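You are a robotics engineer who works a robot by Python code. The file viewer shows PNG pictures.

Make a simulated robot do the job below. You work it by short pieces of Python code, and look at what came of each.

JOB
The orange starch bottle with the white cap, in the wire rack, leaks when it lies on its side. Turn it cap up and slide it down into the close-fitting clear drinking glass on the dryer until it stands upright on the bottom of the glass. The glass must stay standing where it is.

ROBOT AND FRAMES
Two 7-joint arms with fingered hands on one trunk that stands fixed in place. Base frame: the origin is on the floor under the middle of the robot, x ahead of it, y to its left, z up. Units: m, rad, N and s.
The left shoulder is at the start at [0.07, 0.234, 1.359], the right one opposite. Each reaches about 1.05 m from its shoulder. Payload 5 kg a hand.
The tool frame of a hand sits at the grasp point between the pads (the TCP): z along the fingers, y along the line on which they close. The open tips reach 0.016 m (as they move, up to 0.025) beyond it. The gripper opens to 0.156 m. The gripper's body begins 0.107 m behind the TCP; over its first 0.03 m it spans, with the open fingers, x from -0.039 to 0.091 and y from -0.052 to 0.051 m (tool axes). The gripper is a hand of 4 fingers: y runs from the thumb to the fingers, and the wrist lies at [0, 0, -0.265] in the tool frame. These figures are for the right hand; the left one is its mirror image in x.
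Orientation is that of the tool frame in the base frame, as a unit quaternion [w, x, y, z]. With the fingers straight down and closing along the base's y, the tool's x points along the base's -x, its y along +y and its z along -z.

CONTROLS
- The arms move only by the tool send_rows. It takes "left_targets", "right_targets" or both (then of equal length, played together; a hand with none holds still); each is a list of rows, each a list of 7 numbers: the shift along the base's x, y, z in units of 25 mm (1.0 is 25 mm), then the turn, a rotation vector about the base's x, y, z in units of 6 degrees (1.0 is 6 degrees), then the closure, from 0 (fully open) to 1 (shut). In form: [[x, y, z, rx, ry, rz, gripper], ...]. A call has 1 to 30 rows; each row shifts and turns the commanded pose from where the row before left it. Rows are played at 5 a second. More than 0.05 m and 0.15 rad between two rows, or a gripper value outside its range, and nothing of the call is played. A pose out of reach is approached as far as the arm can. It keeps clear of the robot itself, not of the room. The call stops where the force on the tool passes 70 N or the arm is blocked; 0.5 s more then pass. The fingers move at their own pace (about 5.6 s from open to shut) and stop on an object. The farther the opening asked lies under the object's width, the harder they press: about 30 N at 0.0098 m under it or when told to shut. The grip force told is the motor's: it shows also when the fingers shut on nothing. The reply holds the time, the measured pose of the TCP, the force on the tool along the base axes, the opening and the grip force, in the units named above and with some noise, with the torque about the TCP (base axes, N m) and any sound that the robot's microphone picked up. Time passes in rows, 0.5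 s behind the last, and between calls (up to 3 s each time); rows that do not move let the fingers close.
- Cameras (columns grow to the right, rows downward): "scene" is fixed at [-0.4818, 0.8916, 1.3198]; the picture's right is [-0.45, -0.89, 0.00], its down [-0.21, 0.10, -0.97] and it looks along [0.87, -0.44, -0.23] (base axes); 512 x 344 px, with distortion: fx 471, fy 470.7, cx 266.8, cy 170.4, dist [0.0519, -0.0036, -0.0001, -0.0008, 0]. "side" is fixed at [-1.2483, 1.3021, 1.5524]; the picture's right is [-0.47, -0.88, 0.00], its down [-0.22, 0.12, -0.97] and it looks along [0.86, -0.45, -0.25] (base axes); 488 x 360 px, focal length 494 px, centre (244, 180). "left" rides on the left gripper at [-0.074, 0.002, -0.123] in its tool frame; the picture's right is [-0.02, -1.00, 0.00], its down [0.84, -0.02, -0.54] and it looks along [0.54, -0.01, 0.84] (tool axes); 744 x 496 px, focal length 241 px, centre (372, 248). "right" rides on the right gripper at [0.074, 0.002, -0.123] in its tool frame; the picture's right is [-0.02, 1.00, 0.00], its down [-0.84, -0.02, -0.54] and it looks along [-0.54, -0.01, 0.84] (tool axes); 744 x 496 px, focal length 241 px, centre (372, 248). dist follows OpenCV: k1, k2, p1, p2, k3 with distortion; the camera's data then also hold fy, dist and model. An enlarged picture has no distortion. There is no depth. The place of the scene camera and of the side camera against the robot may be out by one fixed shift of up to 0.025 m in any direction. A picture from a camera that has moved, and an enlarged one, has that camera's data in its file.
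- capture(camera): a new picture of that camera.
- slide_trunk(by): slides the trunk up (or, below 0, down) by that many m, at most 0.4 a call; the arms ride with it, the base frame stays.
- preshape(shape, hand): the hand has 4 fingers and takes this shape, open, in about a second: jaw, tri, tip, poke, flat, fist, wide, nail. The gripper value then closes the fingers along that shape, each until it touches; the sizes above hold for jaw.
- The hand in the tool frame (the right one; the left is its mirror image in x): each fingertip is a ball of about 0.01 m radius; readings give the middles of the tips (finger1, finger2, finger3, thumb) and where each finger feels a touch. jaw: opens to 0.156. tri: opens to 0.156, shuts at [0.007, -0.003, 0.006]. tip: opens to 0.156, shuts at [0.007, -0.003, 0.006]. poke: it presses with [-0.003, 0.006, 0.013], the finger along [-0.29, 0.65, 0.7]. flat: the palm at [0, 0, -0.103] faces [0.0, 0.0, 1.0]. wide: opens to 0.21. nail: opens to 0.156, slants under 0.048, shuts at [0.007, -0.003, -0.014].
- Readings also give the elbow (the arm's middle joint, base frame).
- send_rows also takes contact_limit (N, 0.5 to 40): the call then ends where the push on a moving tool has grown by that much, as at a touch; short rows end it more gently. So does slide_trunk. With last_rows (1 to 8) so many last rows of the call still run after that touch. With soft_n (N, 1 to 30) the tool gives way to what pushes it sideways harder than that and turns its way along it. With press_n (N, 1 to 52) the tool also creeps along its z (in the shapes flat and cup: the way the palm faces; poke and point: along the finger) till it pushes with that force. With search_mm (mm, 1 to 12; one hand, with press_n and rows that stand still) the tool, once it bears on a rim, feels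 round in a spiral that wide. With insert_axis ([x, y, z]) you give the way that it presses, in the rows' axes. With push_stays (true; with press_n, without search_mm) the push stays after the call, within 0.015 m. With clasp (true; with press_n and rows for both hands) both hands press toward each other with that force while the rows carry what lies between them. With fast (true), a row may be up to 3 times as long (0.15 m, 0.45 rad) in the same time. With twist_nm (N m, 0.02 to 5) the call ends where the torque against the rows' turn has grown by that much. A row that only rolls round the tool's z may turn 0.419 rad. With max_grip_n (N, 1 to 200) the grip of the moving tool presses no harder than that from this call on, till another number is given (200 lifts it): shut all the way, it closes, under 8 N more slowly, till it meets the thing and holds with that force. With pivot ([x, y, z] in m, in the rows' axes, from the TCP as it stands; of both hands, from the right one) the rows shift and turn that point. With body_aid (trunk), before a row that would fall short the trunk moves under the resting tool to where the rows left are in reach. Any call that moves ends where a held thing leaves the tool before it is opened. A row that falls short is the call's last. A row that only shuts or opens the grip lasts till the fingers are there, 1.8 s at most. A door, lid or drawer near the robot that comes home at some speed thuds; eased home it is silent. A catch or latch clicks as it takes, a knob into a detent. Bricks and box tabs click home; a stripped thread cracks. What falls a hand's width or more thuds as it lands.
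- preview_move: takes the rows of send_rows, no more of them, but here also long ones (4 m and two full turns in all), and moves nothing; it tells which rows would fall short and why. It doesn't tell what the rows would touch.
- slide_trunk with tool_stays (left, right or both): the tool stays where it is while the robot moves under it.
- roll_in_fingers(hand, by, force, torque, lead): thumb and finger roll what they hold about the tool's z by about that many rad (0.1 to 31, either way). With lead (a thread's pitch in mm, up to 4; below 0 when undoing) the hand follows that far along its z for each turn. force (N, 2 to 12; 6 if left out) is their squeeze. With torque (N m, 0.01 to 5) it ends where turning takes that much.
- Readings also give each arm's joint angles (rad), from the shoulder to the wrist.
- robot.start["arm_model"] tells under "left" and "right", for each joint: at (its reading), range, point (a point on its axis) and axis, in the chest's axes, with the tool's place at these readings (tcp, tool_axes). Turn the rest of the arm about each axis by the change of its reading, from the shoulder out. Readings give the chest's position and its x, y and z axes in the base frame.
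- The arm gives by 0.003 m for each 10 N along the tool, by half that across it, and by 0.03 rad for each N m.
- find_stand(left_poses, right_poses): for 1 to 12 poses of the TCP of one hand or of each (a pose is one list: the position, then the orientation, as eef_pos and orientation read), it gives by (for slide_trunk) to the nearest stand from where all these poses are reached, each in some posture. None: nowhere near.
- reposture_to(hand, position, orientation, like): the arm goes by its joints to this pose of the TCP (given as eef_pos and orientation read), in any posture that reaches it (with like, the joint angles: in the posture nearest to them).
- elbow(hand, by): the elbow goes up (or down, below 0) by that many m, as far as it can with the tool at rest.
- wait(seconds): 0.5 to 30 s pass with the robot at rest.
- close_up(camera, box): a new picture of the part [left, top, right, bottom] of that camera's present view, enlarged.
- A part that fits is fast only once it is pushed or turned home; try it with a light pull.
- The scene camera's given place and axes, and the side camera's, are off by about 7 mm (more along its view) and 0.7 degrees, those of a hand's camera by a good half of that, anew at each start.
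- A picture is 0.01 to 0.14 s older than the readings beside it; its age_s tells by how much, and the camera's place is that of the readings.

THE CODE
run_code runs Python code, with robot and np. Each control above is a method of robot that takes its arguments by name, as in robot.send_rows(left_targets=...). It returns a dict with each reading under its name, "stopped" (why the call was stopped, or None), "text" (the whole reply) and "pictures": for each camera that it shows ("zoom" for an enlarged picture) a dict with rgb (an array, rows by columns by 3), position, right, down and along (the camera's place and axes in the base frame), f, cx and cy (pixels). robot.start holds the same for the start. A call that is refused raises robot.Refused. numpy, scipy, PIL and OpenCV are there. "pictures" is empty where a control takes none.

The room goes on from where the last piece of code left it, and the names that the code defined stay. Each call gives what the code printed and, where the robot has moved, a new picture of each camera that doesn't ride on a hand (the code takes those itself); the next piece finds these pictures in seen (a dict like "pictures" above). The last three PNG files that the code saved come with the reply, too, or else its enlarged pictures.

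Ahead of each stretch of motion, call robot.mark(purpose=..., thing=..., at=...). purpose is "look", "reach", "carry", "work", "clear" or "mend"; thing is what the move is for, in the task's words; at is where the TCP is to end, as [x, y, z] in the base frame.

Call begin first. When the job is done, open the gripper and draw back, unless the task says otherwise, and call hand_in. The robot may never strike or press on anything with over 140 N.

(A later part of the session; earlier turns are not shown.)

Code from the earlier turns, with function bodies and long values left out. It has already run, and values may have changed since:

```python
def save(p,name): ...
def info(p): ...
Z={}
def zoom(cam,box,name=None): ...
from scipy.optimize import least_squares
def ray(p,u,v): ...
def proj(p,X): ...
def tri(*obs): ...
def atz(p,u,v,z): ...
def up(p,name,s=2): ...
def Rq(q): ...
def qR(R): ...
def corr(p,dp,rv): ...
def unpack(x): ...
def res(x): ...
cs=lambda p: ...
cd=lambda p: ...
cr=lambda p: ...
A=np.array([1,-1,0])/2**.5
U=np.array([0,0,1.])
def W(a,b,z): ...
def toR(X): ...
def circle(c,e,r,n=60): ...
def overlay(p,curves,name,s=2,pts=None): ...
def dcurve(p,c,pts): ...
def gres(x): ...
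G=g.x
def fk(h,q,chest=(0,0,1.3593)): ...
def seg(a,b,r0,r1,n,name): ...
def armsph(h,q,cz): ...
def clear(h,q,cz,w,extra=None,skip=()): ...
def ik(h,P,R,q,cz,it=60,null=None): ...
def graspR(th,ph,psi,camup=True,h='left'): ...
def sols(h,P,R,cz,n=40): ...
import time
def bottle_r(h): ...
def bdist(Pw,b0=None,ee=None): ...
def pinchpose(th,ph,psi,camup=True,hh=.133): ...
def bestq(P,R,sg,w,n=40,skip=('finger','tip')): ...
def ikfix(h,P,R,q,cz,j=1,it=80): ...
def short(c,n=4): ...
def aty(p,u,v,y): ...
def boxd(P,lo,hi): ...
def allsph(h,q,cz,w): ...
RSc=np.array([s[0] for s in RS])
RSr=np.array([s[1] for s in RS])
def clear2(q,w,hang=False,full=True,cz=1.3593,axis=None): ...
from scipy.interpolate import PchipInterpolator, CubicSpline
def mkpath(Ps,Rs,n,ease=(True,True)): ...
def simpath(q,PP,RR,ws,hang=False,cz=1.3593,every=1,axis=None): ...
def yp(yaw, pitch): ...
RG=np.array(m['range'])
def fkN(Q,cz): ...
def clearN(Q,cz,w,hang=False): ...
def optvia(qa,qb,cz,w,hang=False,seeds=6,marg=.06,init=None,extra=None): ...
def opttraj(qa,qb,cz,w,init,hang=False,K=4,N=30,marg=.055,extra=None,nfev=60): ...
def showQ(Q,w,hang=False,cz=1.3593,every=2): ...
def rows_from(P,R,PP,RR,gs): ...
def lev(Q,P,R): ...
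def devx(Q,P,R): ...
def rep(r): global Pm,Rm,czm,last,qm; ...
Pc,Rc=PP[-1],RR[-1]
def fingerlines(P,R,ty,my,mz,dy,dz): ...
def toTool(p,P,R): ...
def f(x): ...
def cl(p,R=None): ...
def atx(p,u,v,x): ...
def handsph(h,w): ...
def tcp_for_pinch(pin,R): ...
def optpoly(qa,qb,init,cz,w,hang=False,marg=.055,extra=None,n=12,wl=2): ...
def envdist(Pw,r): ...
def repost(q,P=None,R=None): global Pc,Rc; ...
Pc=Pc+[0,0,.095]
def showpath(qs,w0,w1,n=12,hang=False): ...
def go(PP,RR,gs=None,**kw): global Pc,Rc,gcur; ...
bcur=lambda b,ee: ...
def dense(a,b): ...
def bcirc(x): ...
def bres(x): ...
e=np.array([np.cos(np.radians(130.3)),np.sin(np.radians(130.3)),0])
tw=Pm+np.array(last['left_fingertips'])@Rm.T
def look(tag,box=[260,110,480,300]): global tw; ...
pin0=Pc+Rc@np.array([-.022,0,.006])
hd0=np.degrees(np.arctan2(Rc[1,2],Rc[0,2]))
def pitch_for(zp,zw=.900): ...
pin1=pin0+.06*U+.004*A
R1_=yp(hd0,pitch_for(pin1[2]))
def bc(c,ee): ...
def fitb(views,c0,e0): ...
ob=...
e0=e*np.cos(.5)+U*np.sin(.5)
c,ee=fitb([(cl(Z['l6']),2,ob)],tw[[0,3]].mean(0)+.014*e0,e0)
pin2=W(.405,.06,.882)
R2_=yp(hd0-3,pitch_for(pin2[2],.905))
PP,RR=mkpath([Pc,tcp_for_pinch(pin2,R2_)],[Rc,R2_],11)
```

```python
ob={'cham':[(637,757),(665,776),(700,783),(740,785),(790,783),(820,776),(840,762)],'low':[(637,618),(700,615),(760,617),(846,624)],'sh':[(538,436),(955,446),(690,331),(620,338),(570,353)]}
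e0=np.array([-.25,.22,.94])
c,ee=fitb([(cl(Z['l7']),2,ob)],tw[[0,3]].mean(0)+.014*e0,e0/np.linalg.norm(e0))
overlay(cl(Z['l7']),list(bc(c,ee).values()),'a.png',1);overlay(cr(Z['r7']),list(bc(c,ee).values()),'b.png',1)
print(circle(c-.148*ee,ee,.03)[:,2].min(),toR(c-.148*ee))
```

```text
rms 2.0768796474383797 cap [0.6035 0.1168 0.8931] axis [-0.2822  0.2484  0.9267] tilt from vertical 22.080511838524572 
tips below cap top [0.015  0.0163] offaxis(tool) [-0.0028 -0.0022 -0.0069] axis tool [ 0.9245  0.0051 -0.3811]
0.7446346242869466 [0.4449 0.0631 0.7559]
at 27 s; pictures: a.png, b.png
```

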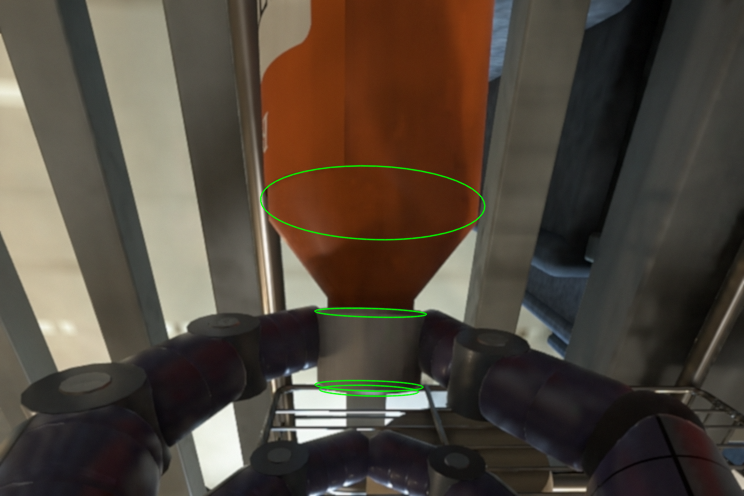

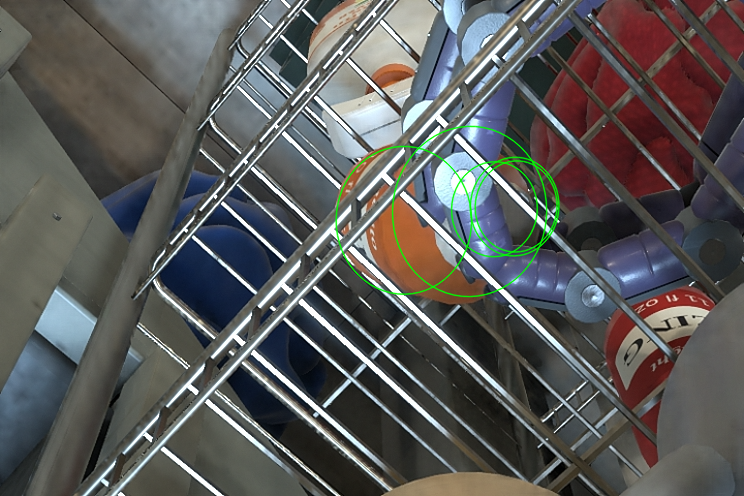

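```python
def ypN(yaw,pit):
    hd=np.stack([np.cos(yaw),np.sin(yaw),0*yaw],-1);z=np.cos(pit)[...,None]*hd-np.sin(pit)[...,None]*U;x=np.sin(pit)[...,None]*hd+np.cos(pit)[...,None]*U
    return np.stack([x,np.cross(z,x),z],-1)
def ikN(Q,P,R,cz,it=3):
    for i in range(it):
        p,r,ps,ax=fkN(Q,cz);E=R@r.transpose(0,2,1);w=.5*np.stack([E[:,2,1]-E[:,1,2],E[:,0,2]-E[:,2,0],E[:,1,0]-E[:,0,1]],1)
        err=np.concatenate([P-p,.3*w],1);ax=np.stack(ax,1);ps=np.stack(ps,1)
        J=np.concatenate([np.cross(ax,p[:,None]-ps),.3*ax],2).transpose(0,2,1)
        dq=(J.transpose(0,2,1)@np.linalg.solve(J@J.transpose(0,2,1)+1e-4*np.eye(6),err[...,None]))[...,0]
        Q=Q+dq
    return Q
def rollout(q,XX,cz):  # XX: (M,N,5) pinch xyz, yaw, pitch
    R=ypN(XX[...,3],XX[...,4]);P=XX[...,:3]-R@np.array([-.022,0,.006]);Q=np.tile(q,(len(XX),1));out=[]
    for i in range(XX.shape[1]): Q=ikN(Q,P[:,i],R[:,i],cz);out.append(Q)
    return np.stack(out,1),P,R
def setright(qr):
    global RSc,RSr
    _,_,RS_=allsph('right',qr,1.3593,.156);RSc=np.array([s[0] for s in RS_]);RSr=np.array([s[1] for s in RS_])
def optcarry(q,X0,vias,Xend,cz,N=44,marg=.06,iters=40):
    K=len(vias);tk=np.linspace(0,1,K+2);ts=np.linspace(0,1,N+1)[1:];Bm=CubicSpline(tk,np.eye(K+2),bc_type='natural')(ts)
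    def paths(Vs):
        M=len(Vs);Xe=np.tile(Xend,(M,1));Xe[:,3]=Vs[:,-1]
        XX=Bm@np.concatenate([np.tile(X0,(M,1,1)),Vs[:,:-1].reshape(M,K,5),Xe[:,None]],1)
        return np.concatenate([XX,Xe[:,None]-np.array([0,0,.05,0,0]),Xe[:,None]-np.array([0,0,.11,0,0])],1)
    def rsN(Vs):
        XX=paths(Vs);Q,P,R=rollout(q,XX,cz);M=len(Vs)
        d=np.concatenate([clearN(Q[:,:-2].reshape(-1,7),cz,.027,True)[0].reshape(M,-1),clearN(Q[:,-2:].reshape(-1,7),cz,.052)[0].reshape(M,-1)],1)
        XF=np.concatenate([np.tile(X0,(M,1,1)),XX[:,:-2]],1);dX=np.diff(XF,axis=1)
        return np.concatenate([np.maximum(marg-d,0)*20,(dX*[3,3,3,.6,1.5]).reshape(M,-1),(np.diff(dX,axis=1)*[12,12,12,3,3]).reshape(M,-1),.3*np.diff(Q,axis=1).reshape(M,-1),
          4*np.maximum(Q-RG[:,1]+.14,0).reshape(M,-1),4*np.maximum(np.maximum(RG[:,0]+.14,[-9,0,-9,-9,-9,-9,-9])-Q,0).reshape(M,-1),.4*(XX[...,4]-np.radians(22))],1)
    def jac(v):
        r=rsN(np.vstack([v,v+1e-4*np.eye(len(v))]));return ((r[1:]-r[0])/1e-4).T
    o=least_squares(lambda v:rsN(v[None])[0],np.r_[np.ravel(vias),Xend[3]],jac,max_nfev=iters);print('cost',o.cost)
    return o.x,paths(o.x[None])[0]
cz=czm
pin3=W(.39,-.085,.895);R3_=yp(-62,2)
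PP3,RR3=mkpath([Pc,tcp_for_pinch(pin3,R3_)],[Rc,R3_],10,ease=(True,False));q3=simpath(qm,PP3,RR3,.027,cz=czm,every=2)
X0=np.r_[pin3,np.radians([-62,2])];Xend=np.r_[G[0],G[1],1.175,np.radians([15,22])]
vias=[np.r_[W(.37,-.25,.98),np.radians([-80,18])],np.r_[W(.3,-.28,1.15),np.radians([-90,22])],np.r_[W(.22,-.15,1.33),np.radians([-80,22])],np.r_[W(.17,.08,1.4),np.radians([-55,22])],np.r_[W(.08,.35,1.37),np.radians([-15,22])]]
t0=time.time();vb,XX=optcarry(q3[-1],X0,vias,Xend,cz);print(time.time()-t0)
def showX(q,XX,cz,every=2):
    Q,P,R=rollout(q,XX[None],cz);global RSc
    RSc=RSc+[0,0,cz-1.3593]
    for i in list(range(0,len(XX)-1,every))+[len(XX)-1]: print(i,np.round(toR(XX[i,:3]),3),np.round(np.degrees(XX[i,3:])),np.round(Q[0,i],2),short(clear2(Q[0,i],.027,True,cz=cz),3))
    RSc=RSc-[0,0,cz-1.3593]
showX(q3[-1],XX,cz)
```

```text
0 1 [0.399 0.055 0.904] [-0.17 -0.06  0.13  1.2  -1.19  0.97 -0.68] el [0.04 0.22 1.1 ] wrist/top:16 palm/top:26 wrist/jar:27
2 1 [0.397 0.034 0.906] [-0.2  -0.05  0.11  1.23 -1.21  1.   -0.66] el [0.03 0.22 1.1 ] wrist/top:13 palm/top:24 wrist/jar:26
4 1 [0.393 0.001 0.909] [-0.24 -0.02  0.07  1.27 -1.24  1.03 -0.63] el [0.02 0.23 1.1 ] wrist/top:8 palm/top:19 wrist/jar:26
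6 1 [ 0.39  -0.033  0.913] [-0.27 -0.    0.03  1.31 -1.26  1.07 -0.6 ] el [0.01 0.23 1.11] wrist/top:3 palm/top:15 finger/top:26
8 1 [ 0.387 -0.067  0.916] [-0.3   0.02 -0.01  1.35 -1.29  1.1  -0.58] el [-0.    0.24  1.11] wrist/top:-2 palm/top:11 finger/top:22
9 1 [ 0.385 -0.083  0.917] [-0.32  0.03 -0.03  1.36 -1.3   1.11 -0.57] el [-0.01  0.24  1.11] wrist/top:-4 palm/top:12 finger/top:22
cost 0.6594342610136874
10.300279140472412
0 [ 0.376 -0.12   0.853] [-64.   3.] [-0.32  0.02 -0.04  1.27 -1.3   1.15 -0.67] wrist/top:38 elbow/chest:44 palm/top:61
2 [ 0.35  -0.186  0.777] [-69.   5.] [-0.31  0.   -0.08  1.06 -1.31  1.2  -0.86] elbow/chest:42 wrist/rail:60 wrist/postN:68
4 [ 0.327 -0.243  0.726] [-74.   7.] [-0.29 -0.01 -0.11  0.9  -1.34  1.22 -0.98] elbow/chest:43 wrist/rail:66 fore0/chest:75
6 [ 0.309 -0.286  0.714] [-79.  10.] [-0.34  0.01 -0.16  0.94 -1.4   1.19 -0.97] elbow/chest:34 fore0/chest:69 wrist/rail:91
8 [ 0.298 -0.31   0.756] [-84.  14.] [-0.46  0.08 -0.23  1.23 -1.51  1.13 -0.79] elbow/chest:38 fore0/chest:76 fore/chest:88
10 [ 0.293 -0.315  0.839] [-88.  18.] [-0.57  0.2  -0.27  1.6  -1.64  1.11 -0.5 ] elbow/chest:78 wrist/top:90 fore0/chest:104
12 [ 0.29  -0.305  0.943] [-92.  22.] [-0.6   0.33 -0.27  1.93 -1.75  1.15 -0.18] fore/top:71 wrist/top:78 fore/postN:92
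14 [ 0.287 -0.284  1.044] [-94.  24.] [-0.56  0.41 -0.21  2.18 -1.78  1.26  0.1 ] fore/hoop:77 fore/top:78 fore/postN:80
16 [ 0.282 -0.253  1.129] [-95.  25.] [-0.46  0.45 -0.12  2.32 -1.71  1.38  0.3 ] fore/jar:60 fore/jugs:71 fore/hoop:81
18 [ 0.272 -0.215  1.199] [-95.  24.] [-0.35  0.48 -0.    2.37 -1.59  1.48  0.45] fore/jar:69 fore/jugs:85 fore/hoop:92
20 [ 0.257 -0.168  1.258] [-92.  23.] [-0.25  0.5   0.14  2.38 -1.45  1.56  0.57] finger/rarm:85 palm/rarm:86 fore/jar:88
22 [ 0.236 -0.114  1.309] [-88.  22.] [-0.16  0.53  0.3   2.34 -1.32  1.62  0.67] finger/rarm:55 tip/rarm:67 finger/jugs2:97
24 [ 0.209 -0.054  1.353] [-83.  22.] [-0.08  0.58  0.45  2.27 -1.22  1.67  0.75] finger/rarm:66 tip/rarm:68 bottle/rarm:70
26 [0.18  0.012 1.388] [-76.  22.] [-0.01  0.65  0.58  2.16 -1.17  1.71  0.79] bottle/jugs:67 bottle/rarm:72 bottle/jar:79
28 [0.15  0.081 1.411] [-69.  22.] [ 0.03  0.71  0.67  2.03 -1.17  1.73  0.8 ] bottle/jar:85 bottle/jugs:89 bottle/jugs2:112
30 [0.123 0.152 1.419] [-62.  22.] [ 0.05  0.77  0.73  1.88 -1.2   1.74  0.77] bottle/jar:93 bottle/jugs:108 bottle/jugs2:140
32 [0.098 0.222 1.412] [-55.  22.] [ 0.07  0.81  0.76  1.74 -1.27  1.72  0.71] bottle/jar:86 bottle/jugs:117 bottle/jugs2:164
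34 [0.075 0.289 1.391] [-48.  22.] [ 0.07  0.83  0.77  1.6  -1.34  1.68  0.63] bottle/jar:68 bottle/jugs:119 bottle/hoop:156
36 [0.055 0.351 1.358] [-41.  22.] [ 0.08  0.84  0.77  1.47 -1.41  1.61  0.56] bottle/jar:75 bottle/jugs:120 bottle/hoop:122
38 [0.037 0.405 1.314] [-34.  22.] [ 0.08  0.83  0.75  1.35 -1.47  1.52  0.47] bottle/postB:99 bottle/hoop:103 bottle/jar:110
40 [0.021 0.454 1.262] [-28.  22.] [ 0.1   0.81  0.73  1.23 -1.52  1.42  0.39] bottle/postB:93 bottle/hoop:110 bottle/top:145
42 [0.005 0.5   1.204] [-22.  22.] [ 0.15  0.78  0.69  1.08 -1.56  1.31  0.29] bottle/postB:120 bottle/dryer:139 bottle/hoop:143
44 [-0.002  0.523  1.125] [-19.  22.] [ 0.2   0.73  0.66  0.92 -1.57  1.23  0.14] bottle/dryer:60 finger/postB:107 finger/hoop:123
45 [-0.002  0.523  1.065] [-19.  22.] [ 0.23  0.7   0.65  0.79 -1.56  1.21  0.  ] bottle/dryer:-0 finger/postB:88 palm/postB:109
at 27 s; pictures: none, as the robot has not moved
```

```python
pin3=W(.375,-.17,.886);R3_=yp(-66,-1)
PP3,RR3=mkpath([Pc,tcp_for_pinch(pin3,R3_)],[Rc,R3_],11,ease=(True,False));q3=simpath(qm,PP3,RR3,.027,cz=czm,every=2)
X0=np.r_[pin3,np.radians([-66,-1])];Xend=np.r_[G[0],G[1],1.18,np.radians([0,22])]
vias=[np.r_[W(.33,-.28,.98),np.radians([-82,15])],np.r_[W(.29,-.26,1.14),np.radians([-90,22])],np.r_[W(.23,-.11,1.31),np.radians([-85,22])],np.r_[W(.15,.08,1.4),np.radians([-65,22])],np.r_[W(.06,.34,1.36),np.radians([-30,22])]]
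vb,XX=optcarry(q3[-1],X0,vias,Xend,cz,marg=.052);showX(q3[-1],XX,cz)
```

```text
0 1 [0.398 0.054 0.904] [-0.18 -0.06  0.13  1.2  -1.19  0.97 -0.68] el [0.04 0.22 1.1 ] wrist/top:17 palm/top:26 wrist/jar:28
2 1 [0.394 0.024 0.905] [-0.22 -0.06  0.1   1.23 -1.2   1.01 -0.68] el [0.03 0.22 1.1 ] wrist/top:17 palm/top:26 wrist/jar:33
4 1 [ 0.388 -0.024  0.905] [-0.28 -0.05  0.06  1.28 -1.23  1.05 -0.67] el [0.01 0.22 1.11] wrist/top:18 palm/top:26 finger/top:35
6 1 [ 0.382 -0.072  0.906] [-0.33 -0.04  0.02  1.32 -1.25  1.1  -0.67] el [-0.01  0.22  1.11] wrist/top:20 palm/top:28 elbow/chest:30
8 1 [ 0.375 -0.12   0.907] [-0.38 -0.03 -0.02  1.35 -1.28  1.14 -0.67] el [-0.03  0.22  1.11] elbow/chest:20 wrist/top:31 palm/top:47
10 1 [ 0.369 -0.168  0.908] [-0.42 -0.02 -0.07  1.38 -1.3   1.17 -0.68] el [-0.04  0.22  1.12] elbow/chest:14 wrist/top:46 fore0/chest:51
cost 0.34724014178163637
0 [ 0.368 -0.191  0.893] [-68.   2.] [-0.47  0.01 -0.1   1.46 -1.35  1.15 -0.63] elbow/chest:16 wrist/top:44 fore0/chest:54
2 [ 0.354 -0.232  0.907] [-73.   6.] [-0.55  0.06 -0.15  1.61 -1.46  1.1  -0.52] elbow/chest:32 wrist/top:51 fore0/chest:68
4 [ 0.34  -0.265  0.927] [-77.  11.] [-0.61  0.12 -0.2   1.75 -1.57  1.08 -0.4 ] elbow/chest:53 wrist/top:67 fore0/chest:80
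6 [ 0.328 -0.286  0.956] [-81.  15.] [-0.65  0.19 -0.23  1.89 -1.67  1.07 -0.26] elbow/chest:76 wrist/top:80 fore/top:92
8 [ 0.318 -0.29   0.996] [-85.  18.] [-0.65  0.26 -0.23  2.03 -1.74  1.11 -0.11] fore/top:76 wrist/top:96 elbow/chest:100
10 [ 0.308 -0.279  1.045] [-87.  20.] [-0.62  0.32 -0.2   2.16 -1.77  1.18  0.05] fore/top:76 fore/hoop:88 fore/postN:89
12 [ 0.299 -0.258  1.098] [-89.  21.] [-0.56  0.37 -0.13  2.27 -1.75  1.28  0.2 ] fore/hoop:80 fore/jar:80 fore/postN:91
14 [ 0.289 -0.23   1.15 ] [-90.  22.] [-0.49  0.41 -0.05  2.34 -1.68  1.37  0.32] fore/jar:52 fore/jugs:74 fore/hoop:82
16 [ 0.276 -0.198  1.199] [-90.  22.] [-0.4   0.44  0.05  2.37 -1.59  1.45  0.43] fore/jar:60 fore/jugs:86 fore/hoop:90
18 [ 0.261 -0.162  1.243] [-89.  22.] [-0.32  0.46  0.16  2.38 -1.48  1.52  0.53] fore/jar:81 finger/rarm:82 palm/rarm:86
20 [ 0.244 -0.123  1.283] [-87.  22.] [-0.24  0.49  0.28  2.36 -1.38  1.57  0.61] finger/rarm:54 tip/rarm:85 finger/jugs2:86
22 [ 0.223 -0.08   1.321] [-83.  22.] [-0.17  0.53  0.4   2.32 -1.29  1.62  0.69] finger/rarm:56 tip/rarm:64 bottle/rarm:82
24 [ 0.2   -0.033  1.354] [-79.  22.] [-0.11  0.58  0.52  2.26 -1.22  1.66  0.75] bottle/rarm:66 bottle/jugs:68 tip/rarm:72
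26 [0.176 0.019 1.382] [-73.  22.] [-0.07  0.63  0.62  2.18 -1.19  1.69  0.79] bottle/jugs:59 bottle/jar:70 bottle/rarm:77
28 [0.151 0.077 1.4  ] [-66.  22.] [-0.04  0.68  0.72  2.08 -1.2   1.7   0.81] bottle/jar:74 bottle/jugs:79 bottle/jugs2:110
30 [0.126 0.143 1.407] [-58.  22.] [-0.03  0.72  0.79  1.97 -1.25  1.69  0.8 ] bottle/jar:81 bottle/jugs:97 bottle/jugs2:135
32 [0.102 0.212 1.402] [-48.  22.] [-0.03  0.74  0.84  1.87 -1.33  1.64  0.78] bottle/jar:76 bottle/jugs:107 bottle/jugs2:158
34 [0.079 0.281 1.385] [-38.  22.] [-0.03  0.75  0.87  1.77 -1.44  1.57  0.76] bottle/jar:60 bottle/jugs:111 bottle/hoop:151
36 [0.058 0.345 1.355] [-29.  22.] [-0.04  0.74  0.87  1.69 -1.54  1.46  0.73] bottle/jar:68 bottle/jugs:115 bottle/hoop:119
38 [0.04  0.402 1.314] [-20.  22.] [-0.04  0.71  0.86  1.61 -1.63  1.34  0.7 ] bottle/postB:98 bottle/hoop:102 bottle/jar:107
40 [0.022 0.452 1.264] [-12.  22.] [-0.03  0.67  0.83  1.52 -1.72  1.2   0.66] bottle/postB:94 bottle/hoop:110 bottle/top:145
42 [0.006 0.5   1.208] [-4. 22.] [ 0.01  0.64  0.79  1.41 -1.79  1.06  0.62] bottle/postB:120 elbow/hoop:136 bottle/dryer:143
44 [-0.002  0.523  1.13 ] [-0. 22.] [ 0.04  0.57  0.76  1.28 -1.8   0.95  0.49] bottle/dryer:64 finger/postB:103 palm/postB:106
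45 [-0.002  0.523  1.07 ] [-0. 22.] [ 0.06  0.51  0.76  1.18 -1.76  0.9   0.34] bottle/dryer:4 palm/postB:72 finger/postB:76
at 27 s; pictures: none, as the robot has not moved
```

```python
def retime(XS,n,k=4):
    d=np.linalg.norm(np.diff(XS,axis=0)*[1,1,1,.15,.15],axis=1);t=np.r_[0,np.cumsum(d)]/d.sum()
    v=np.ones(n);ramp=np.arange(1,k+1)/(k+1);v[:k]*=ramp;v[-k:]*=ramp[::-1];s=np.clip(np.cumsum(v)/v.sum(),0,1)
    return CubicSpline(t,XS)(s)
def poses(XS):
    R=ypN(XS[:,3],XS[:,4]);return XS[:,:3]-R@np.array([-.022,0,.006]),R
def curX(): return np.r_[Pc+Rc@np.array([-.022,0,.006]),np.arctan2(Rc[1,2],Rc[0,2]),-np.arcsin(Rc[2,2])]
XA=retime(np.vstack([np.linspace(curX(),X0,11),XX[:14]]),22)
PP,RR=poses(XA);qA=simpath(qm,PP,RR,.027,cz=czm,every=0);print(qA[-1],np.linalg.norm(np.diff(PP,axis=0),axis=1).max())
pv=robot.preview_move(left_targets=rows_from(Pc,Rc,PP,RR,1))['text'];print(pv)
if pv.startswith('every row'):
    go(PP,RR,1.0);look('8',[200,0,540,290])
```

```text
[-0.5258  0.3919 -0.0943  2.3056 -1.7165  1.3201  0.2625] 0.0319397964243879
every row is in reach
left fingertips at the last pose, as now bent (base frame): [[0.301, -0.03, 1.125], [0.314, -0.042, 1.168], [0.327, -0.042, 1.168], [0.339, -0.029, 1.125]]
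time: 32.0
left_eef_pos: [0.3195, -0.0328, 1.1491]
left_orientation: [0.398, 0.586, -0.583, 0.398]
left_force: [0.0, -0.2, -2.3]
left_moment: [-0.02, -0.01, 0.01]
left_gripper_width: 0.0218
left_grasp_force: 29.8
left_shape: jaw
left_fingertips: [[-0.0222, 0.0244, 0.0059], [0.0217, 0.0063, 0.0016], [0.0213, -0.005, 0.0009], [-0.0217, -0.021, 0.0067]]
left_touch: [[-0.0211, 0.017, 0.0064], -, -, [-0.022, -0.0151, 0.007]]
left_joint angles: [-0.529, 0.391, -0.091, 2.307, -1.712, 1.323, 0.264]
left_elbow: [-0.0673, 0.3667, 1.1579]
left joints allow a turn about the tool's z of: [3.142, -2.793]
chest position: [0.0006, -0.0007, 1.4536]
stopped: None rack: [ 0.2944 -0.247   1.1491]
err [-0.0014  0.0007  0.0018] [-0.1084  0.1365  0.0448]
left [200, 0, 540, 290] (496, 744, 3) {'position': [0.3193, 0.109, 1.1262], 'right': [0.9996, 0.0098, -0.0249], 'down': [0.0225, 0.2007, 0.9794], 'along': [0.0146, -0.9796, 0.2004], 'f': 412.8, 'cx': 375.4, 'cy': 424.2, 'age_s': 0.085}
at 32 s; pictures: scene, side, b.png
```

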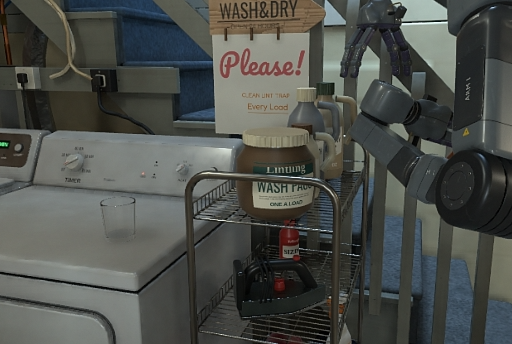

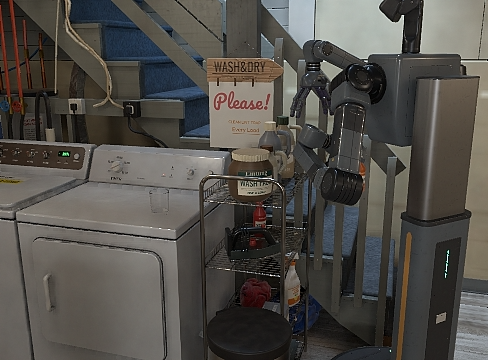

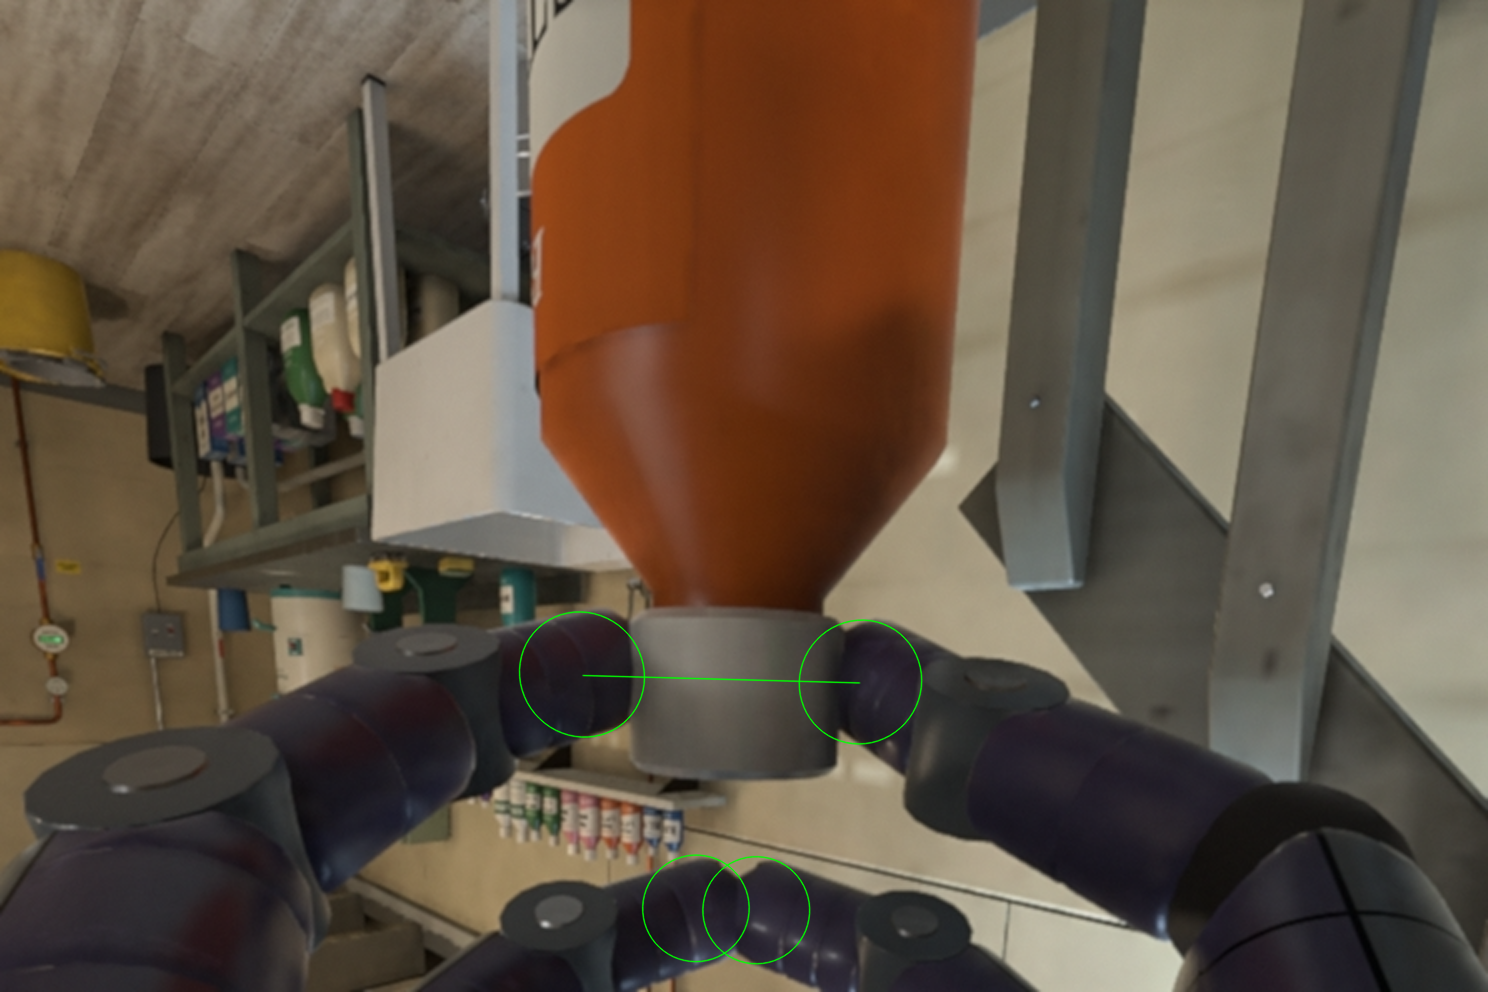

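```python
XB=retime(np.vstack([curX(),XX[14:44]]),30)
PP,RR=poses(XB);qB=simpath(qm,PP,RR,.027,cz=czm,every=0);print(qB[-1],np.linalg.norm(np.diff(PP,axis=0),axis=1).max(),np.round(clearN(qB,czm,.027,True)[0]*1000))
rows=np.array(rows_from(Pc,Rc,PP,RR,1));print(np.linalg.norm(rows[:,3:6],axis=1).max()*.1047)
pv=robot.preview_move(left_targets=rows.tolist())['text'];print(pv)
if pv.startswith('every row'):
    go(PP,RR,1.0);look('9',[200,0,540,290])
    Z['s9']=zoom('scene',[50,110,200,250]);up(Z['s9'],'a.png',3)
    Z['d9']=zoom('side',[110,132,210,220]);up(Z['d9'],'c.png',3)
```

```text
[ 0.0322  0.6212  0.7697  1.3383 -1.8205  0.9837  0.6019] 0.04009159622233098 [ 59.  53.  50.  56.  71.  76.  65.  55.  57.  64.  52.  52.  62.  69.  73.  73.  70.  64.  55.  50.  56.  72.  92.  84.  85.  94. 107. 120. 112.
 106.]
0.08761790279805438
every row is in reach
left fingertips at the last pose, as now bent (base frame): [[0.654, 0.698, 1.18], [0.666, 0.715, 1.223], [0.666, 0.728, 1.223], [0.654, 0.743, 1.18]]
time: 39.0
left_eef_pos: [0.6581, 0.7208, 1.203]
left_orientation: [0.001, 0.828, 0.0, 0.56]
left_force: [-0.1, 0.3, -4.1]
left_moment: [0.02, -0.02, 0.01]
left_gripper_width: 0.0218
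left_grasp_force: 30.5
left_shape: jaw
left_fingertips: [[-0.0222, 0.0244, 0.0059], [0.0217, 0.0063, 0.0016], [0.0213, -0.005, 0.0009], [-0.0229, -0.021, 0.0059]]
left_touch: [[-0.0219, 0.0174, 0.0059], -, -, [-0.0221, -0.0153, 0.0058]]
left_joint angles: [0.031, 0.623, 0.766, 1.342, -1.817, 0.979, 0.607]
left_elbow: [0.101, 0.4561, 1.1822]
left joints allow a turn about the tool's z of: [3.491, -2.967]
chest position: [0.0013, 0.0029, 1.4524]
stopped: None rack: [0.0009 0.5253 1.203 ]
err [ 0.0016 -0.0005  0.0004] [-0.0952 -0.1431  0.0632]
left [200, 0, 540, 290] (496, 744, 3) {'position': [0.5155, 0.7198, 1.1814], 'right': [-0.0088, 0.9997, -0.0236], 'down': [-0.1932, 0.0214, 0.9809], 'along': [0.9811, 0.0132, 0.1929], 'f': 412.8, 'cx': 375.4, 'cy': 424.2, 'age_s': 0.085}
scene [50, 110, 200, 250] (346, 512, 3) {'position': [-0.4818, 0.8916, 1.3198], 'right': [-0.4506, -0.8927, 0.0], 'down': [-0.2079, 0.1049, -0.9725], 'along': [0.8682, -0.4382, -0.2329], 'f': 1164.9, 'cx': 603.3, 'cy': 149.1, 'age_s': 0.106}
side [110, 132, 210, 220] (360, 488, 3) {'position': [-1.2483, 1.3021, 1.5524], 'right': [-0.4659, -0.8848, 0.0], 'down': [-0.2208, 0.1162, -0.9684], 'along': [0.8569, -0.4512, -0.2495], 'f': 2023.1, 'cx': 587.6, 'cy': 196.4, 'age_s': 0.105}
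at 39 s; pictures: scene, side, b.png, a.png, c.png
```

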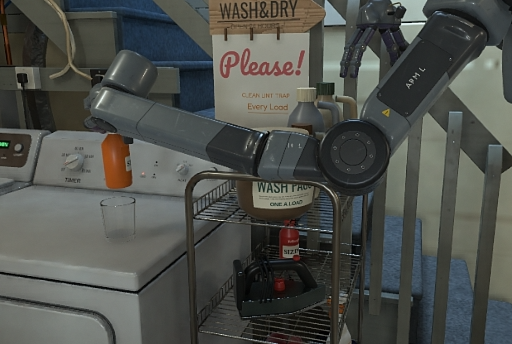

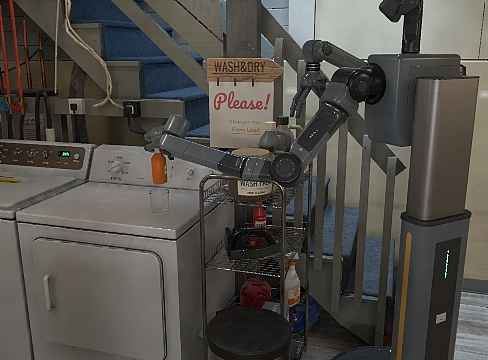

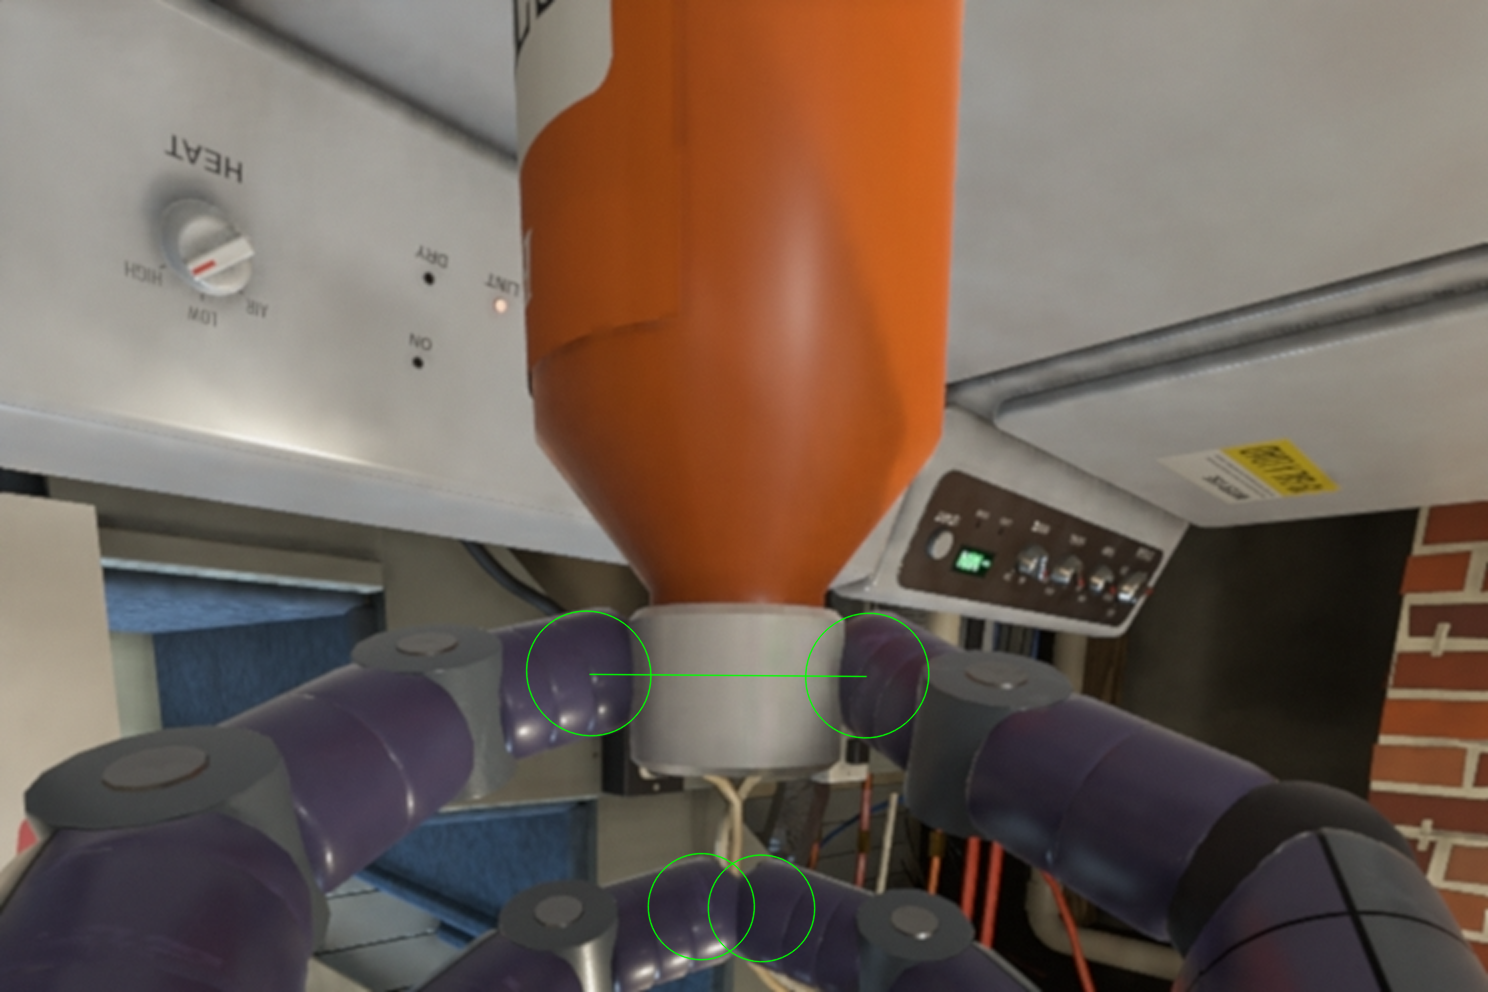

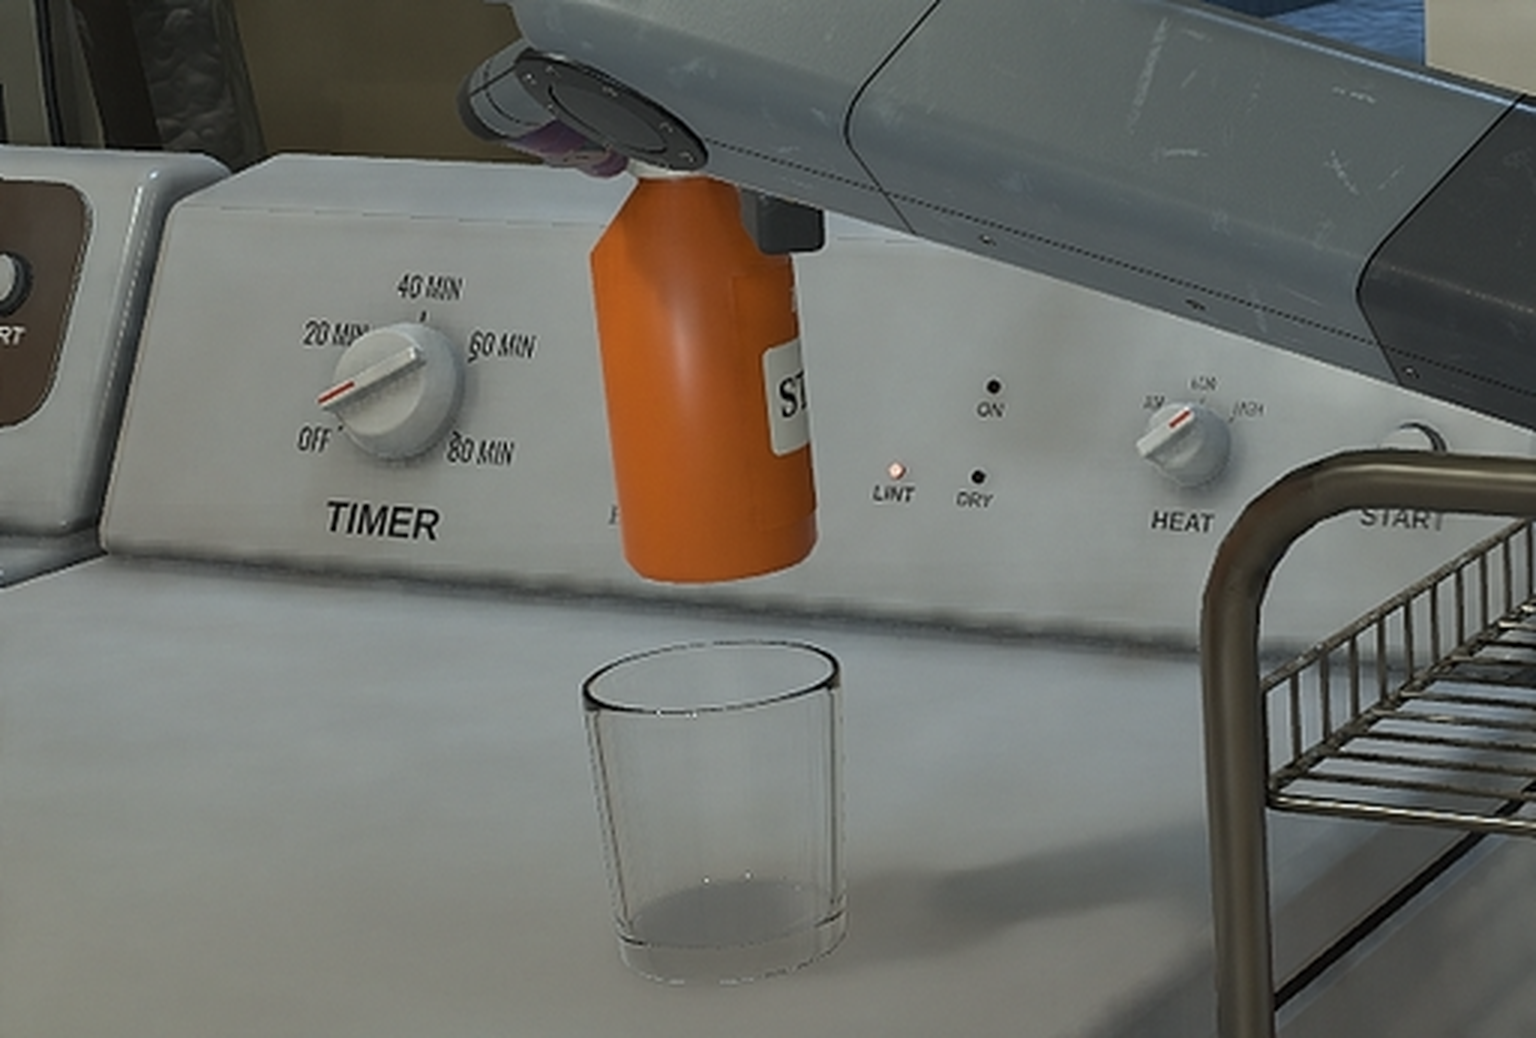

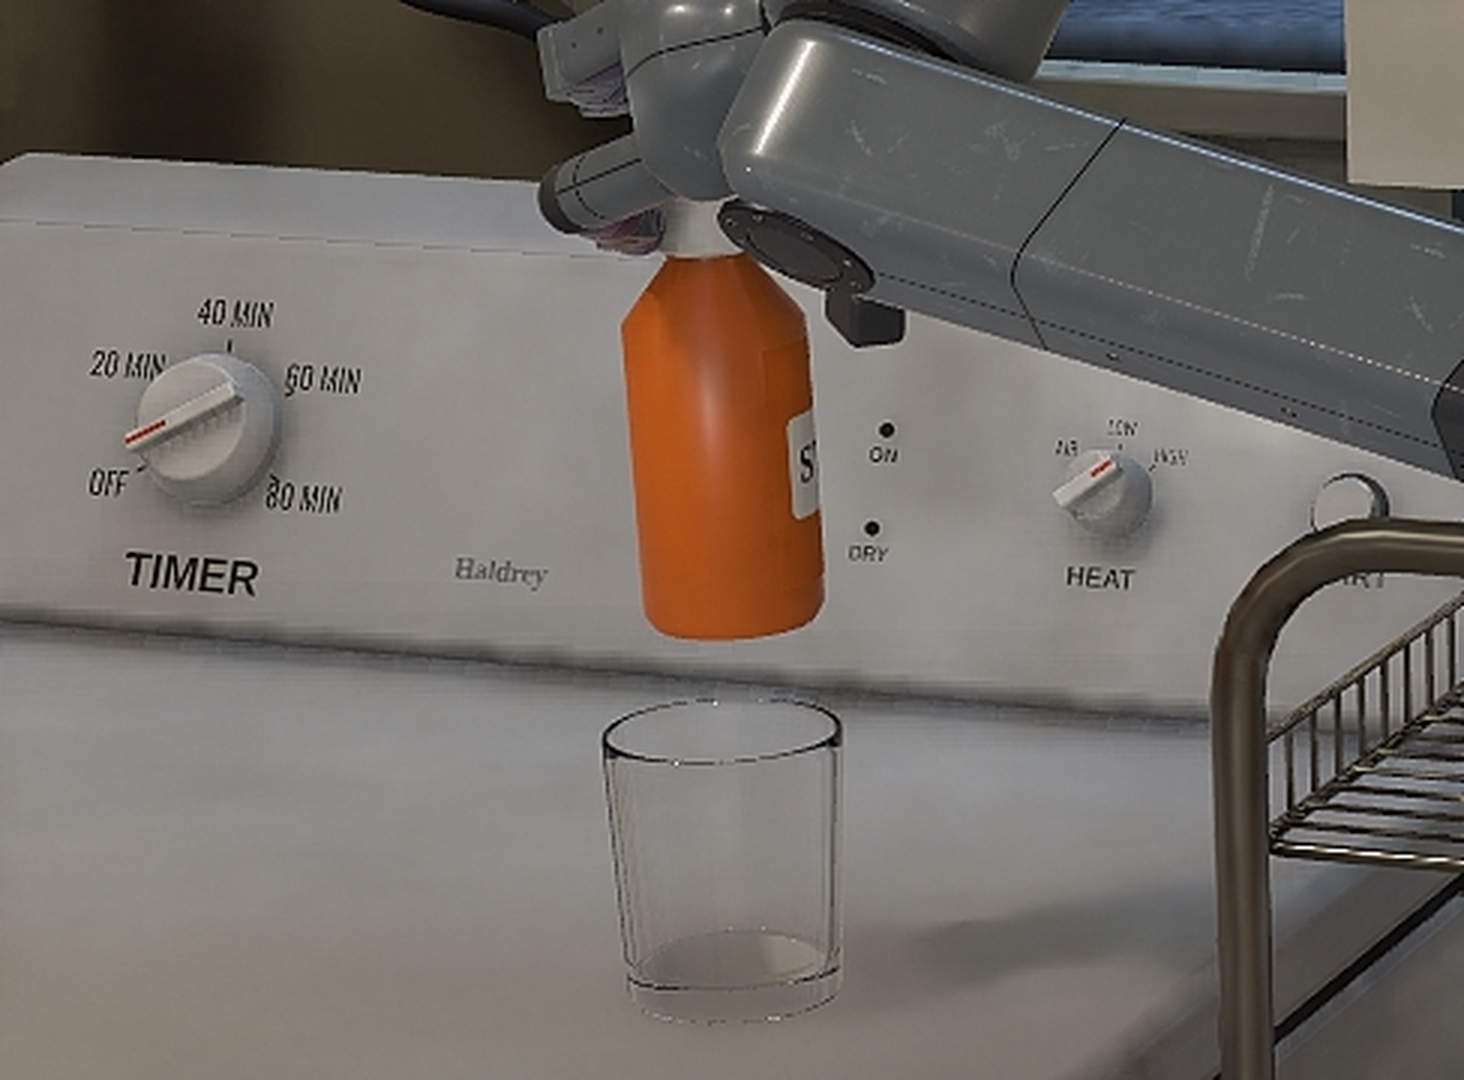

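```python
Z['sa']=zoom('scene',[80,160,156,217]);up(Z['sa'],'a.png',3)
Z['da']=zoom('side',[125,148,195,200]);up(Z['da'],'b.png',3)
Z['ra']=zoom('right',[640,150,744,220]);up(Z['ra'],'c.png',2)
Z['sa2']=zoom('scene',[78,132,154,192])
```

```text
scene [80, 160, 156, 217] (346, 512, 3) {'position': [-0.4818, 0.8916, 1.3198], 'right': [-0.4506, -0.8927, 0.0], 'down': [-0.2079, 0.1049, -0.9725], 'along': [0.8682, -0.4382, -0.2329], 'f': 2862.2, 'cx': 1153.7, 'cy': 63.1, 'age_s': 0.106}
side [125, 148, 195, 200] (360, 488, 3) {'position': [-1.2483, 1.3021, 1.5524], 'right': [-0.4659, -0.8848, 0.0], 'down': [-0.2208, 0.1162, -0.9684], 'along': [0.8569, -0.4512, -0.2495], 'f': 3423.8, 'cx': 825.5, 'cy': 221.5, 'age_s': 0.105}
right [640, 150, 744, 220] (496, 744, 3) {'position': [0.4586, 0.0635, 1.4258], 'right': [0.0259, 0.9997, 0.0006], 'down': [0.8371, -0.022, 0.5466], 'along': [0.5464, -0.0137, -0.8374], 'f': 1710.0, 'cx': -1891.9, 'cy': 694.4, 'age_s': 0.081}
scene [78, 132, 154, 192] (346, 512, 3) {'position': [-0.4818, 0.8916, 1.3198], 'right': [-0.4506, -0.8927, 0.0], 'down': [-0.2079, 0.1049, -0.9725], 'along': [0.8682, -0.4382, -0.2329], 'f': 2720.2, 'cx': 1120.6, 'cy': 221.1, 'age_s': 0.106}
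at 39 s; pictures: a.png, b.png, c.png
```

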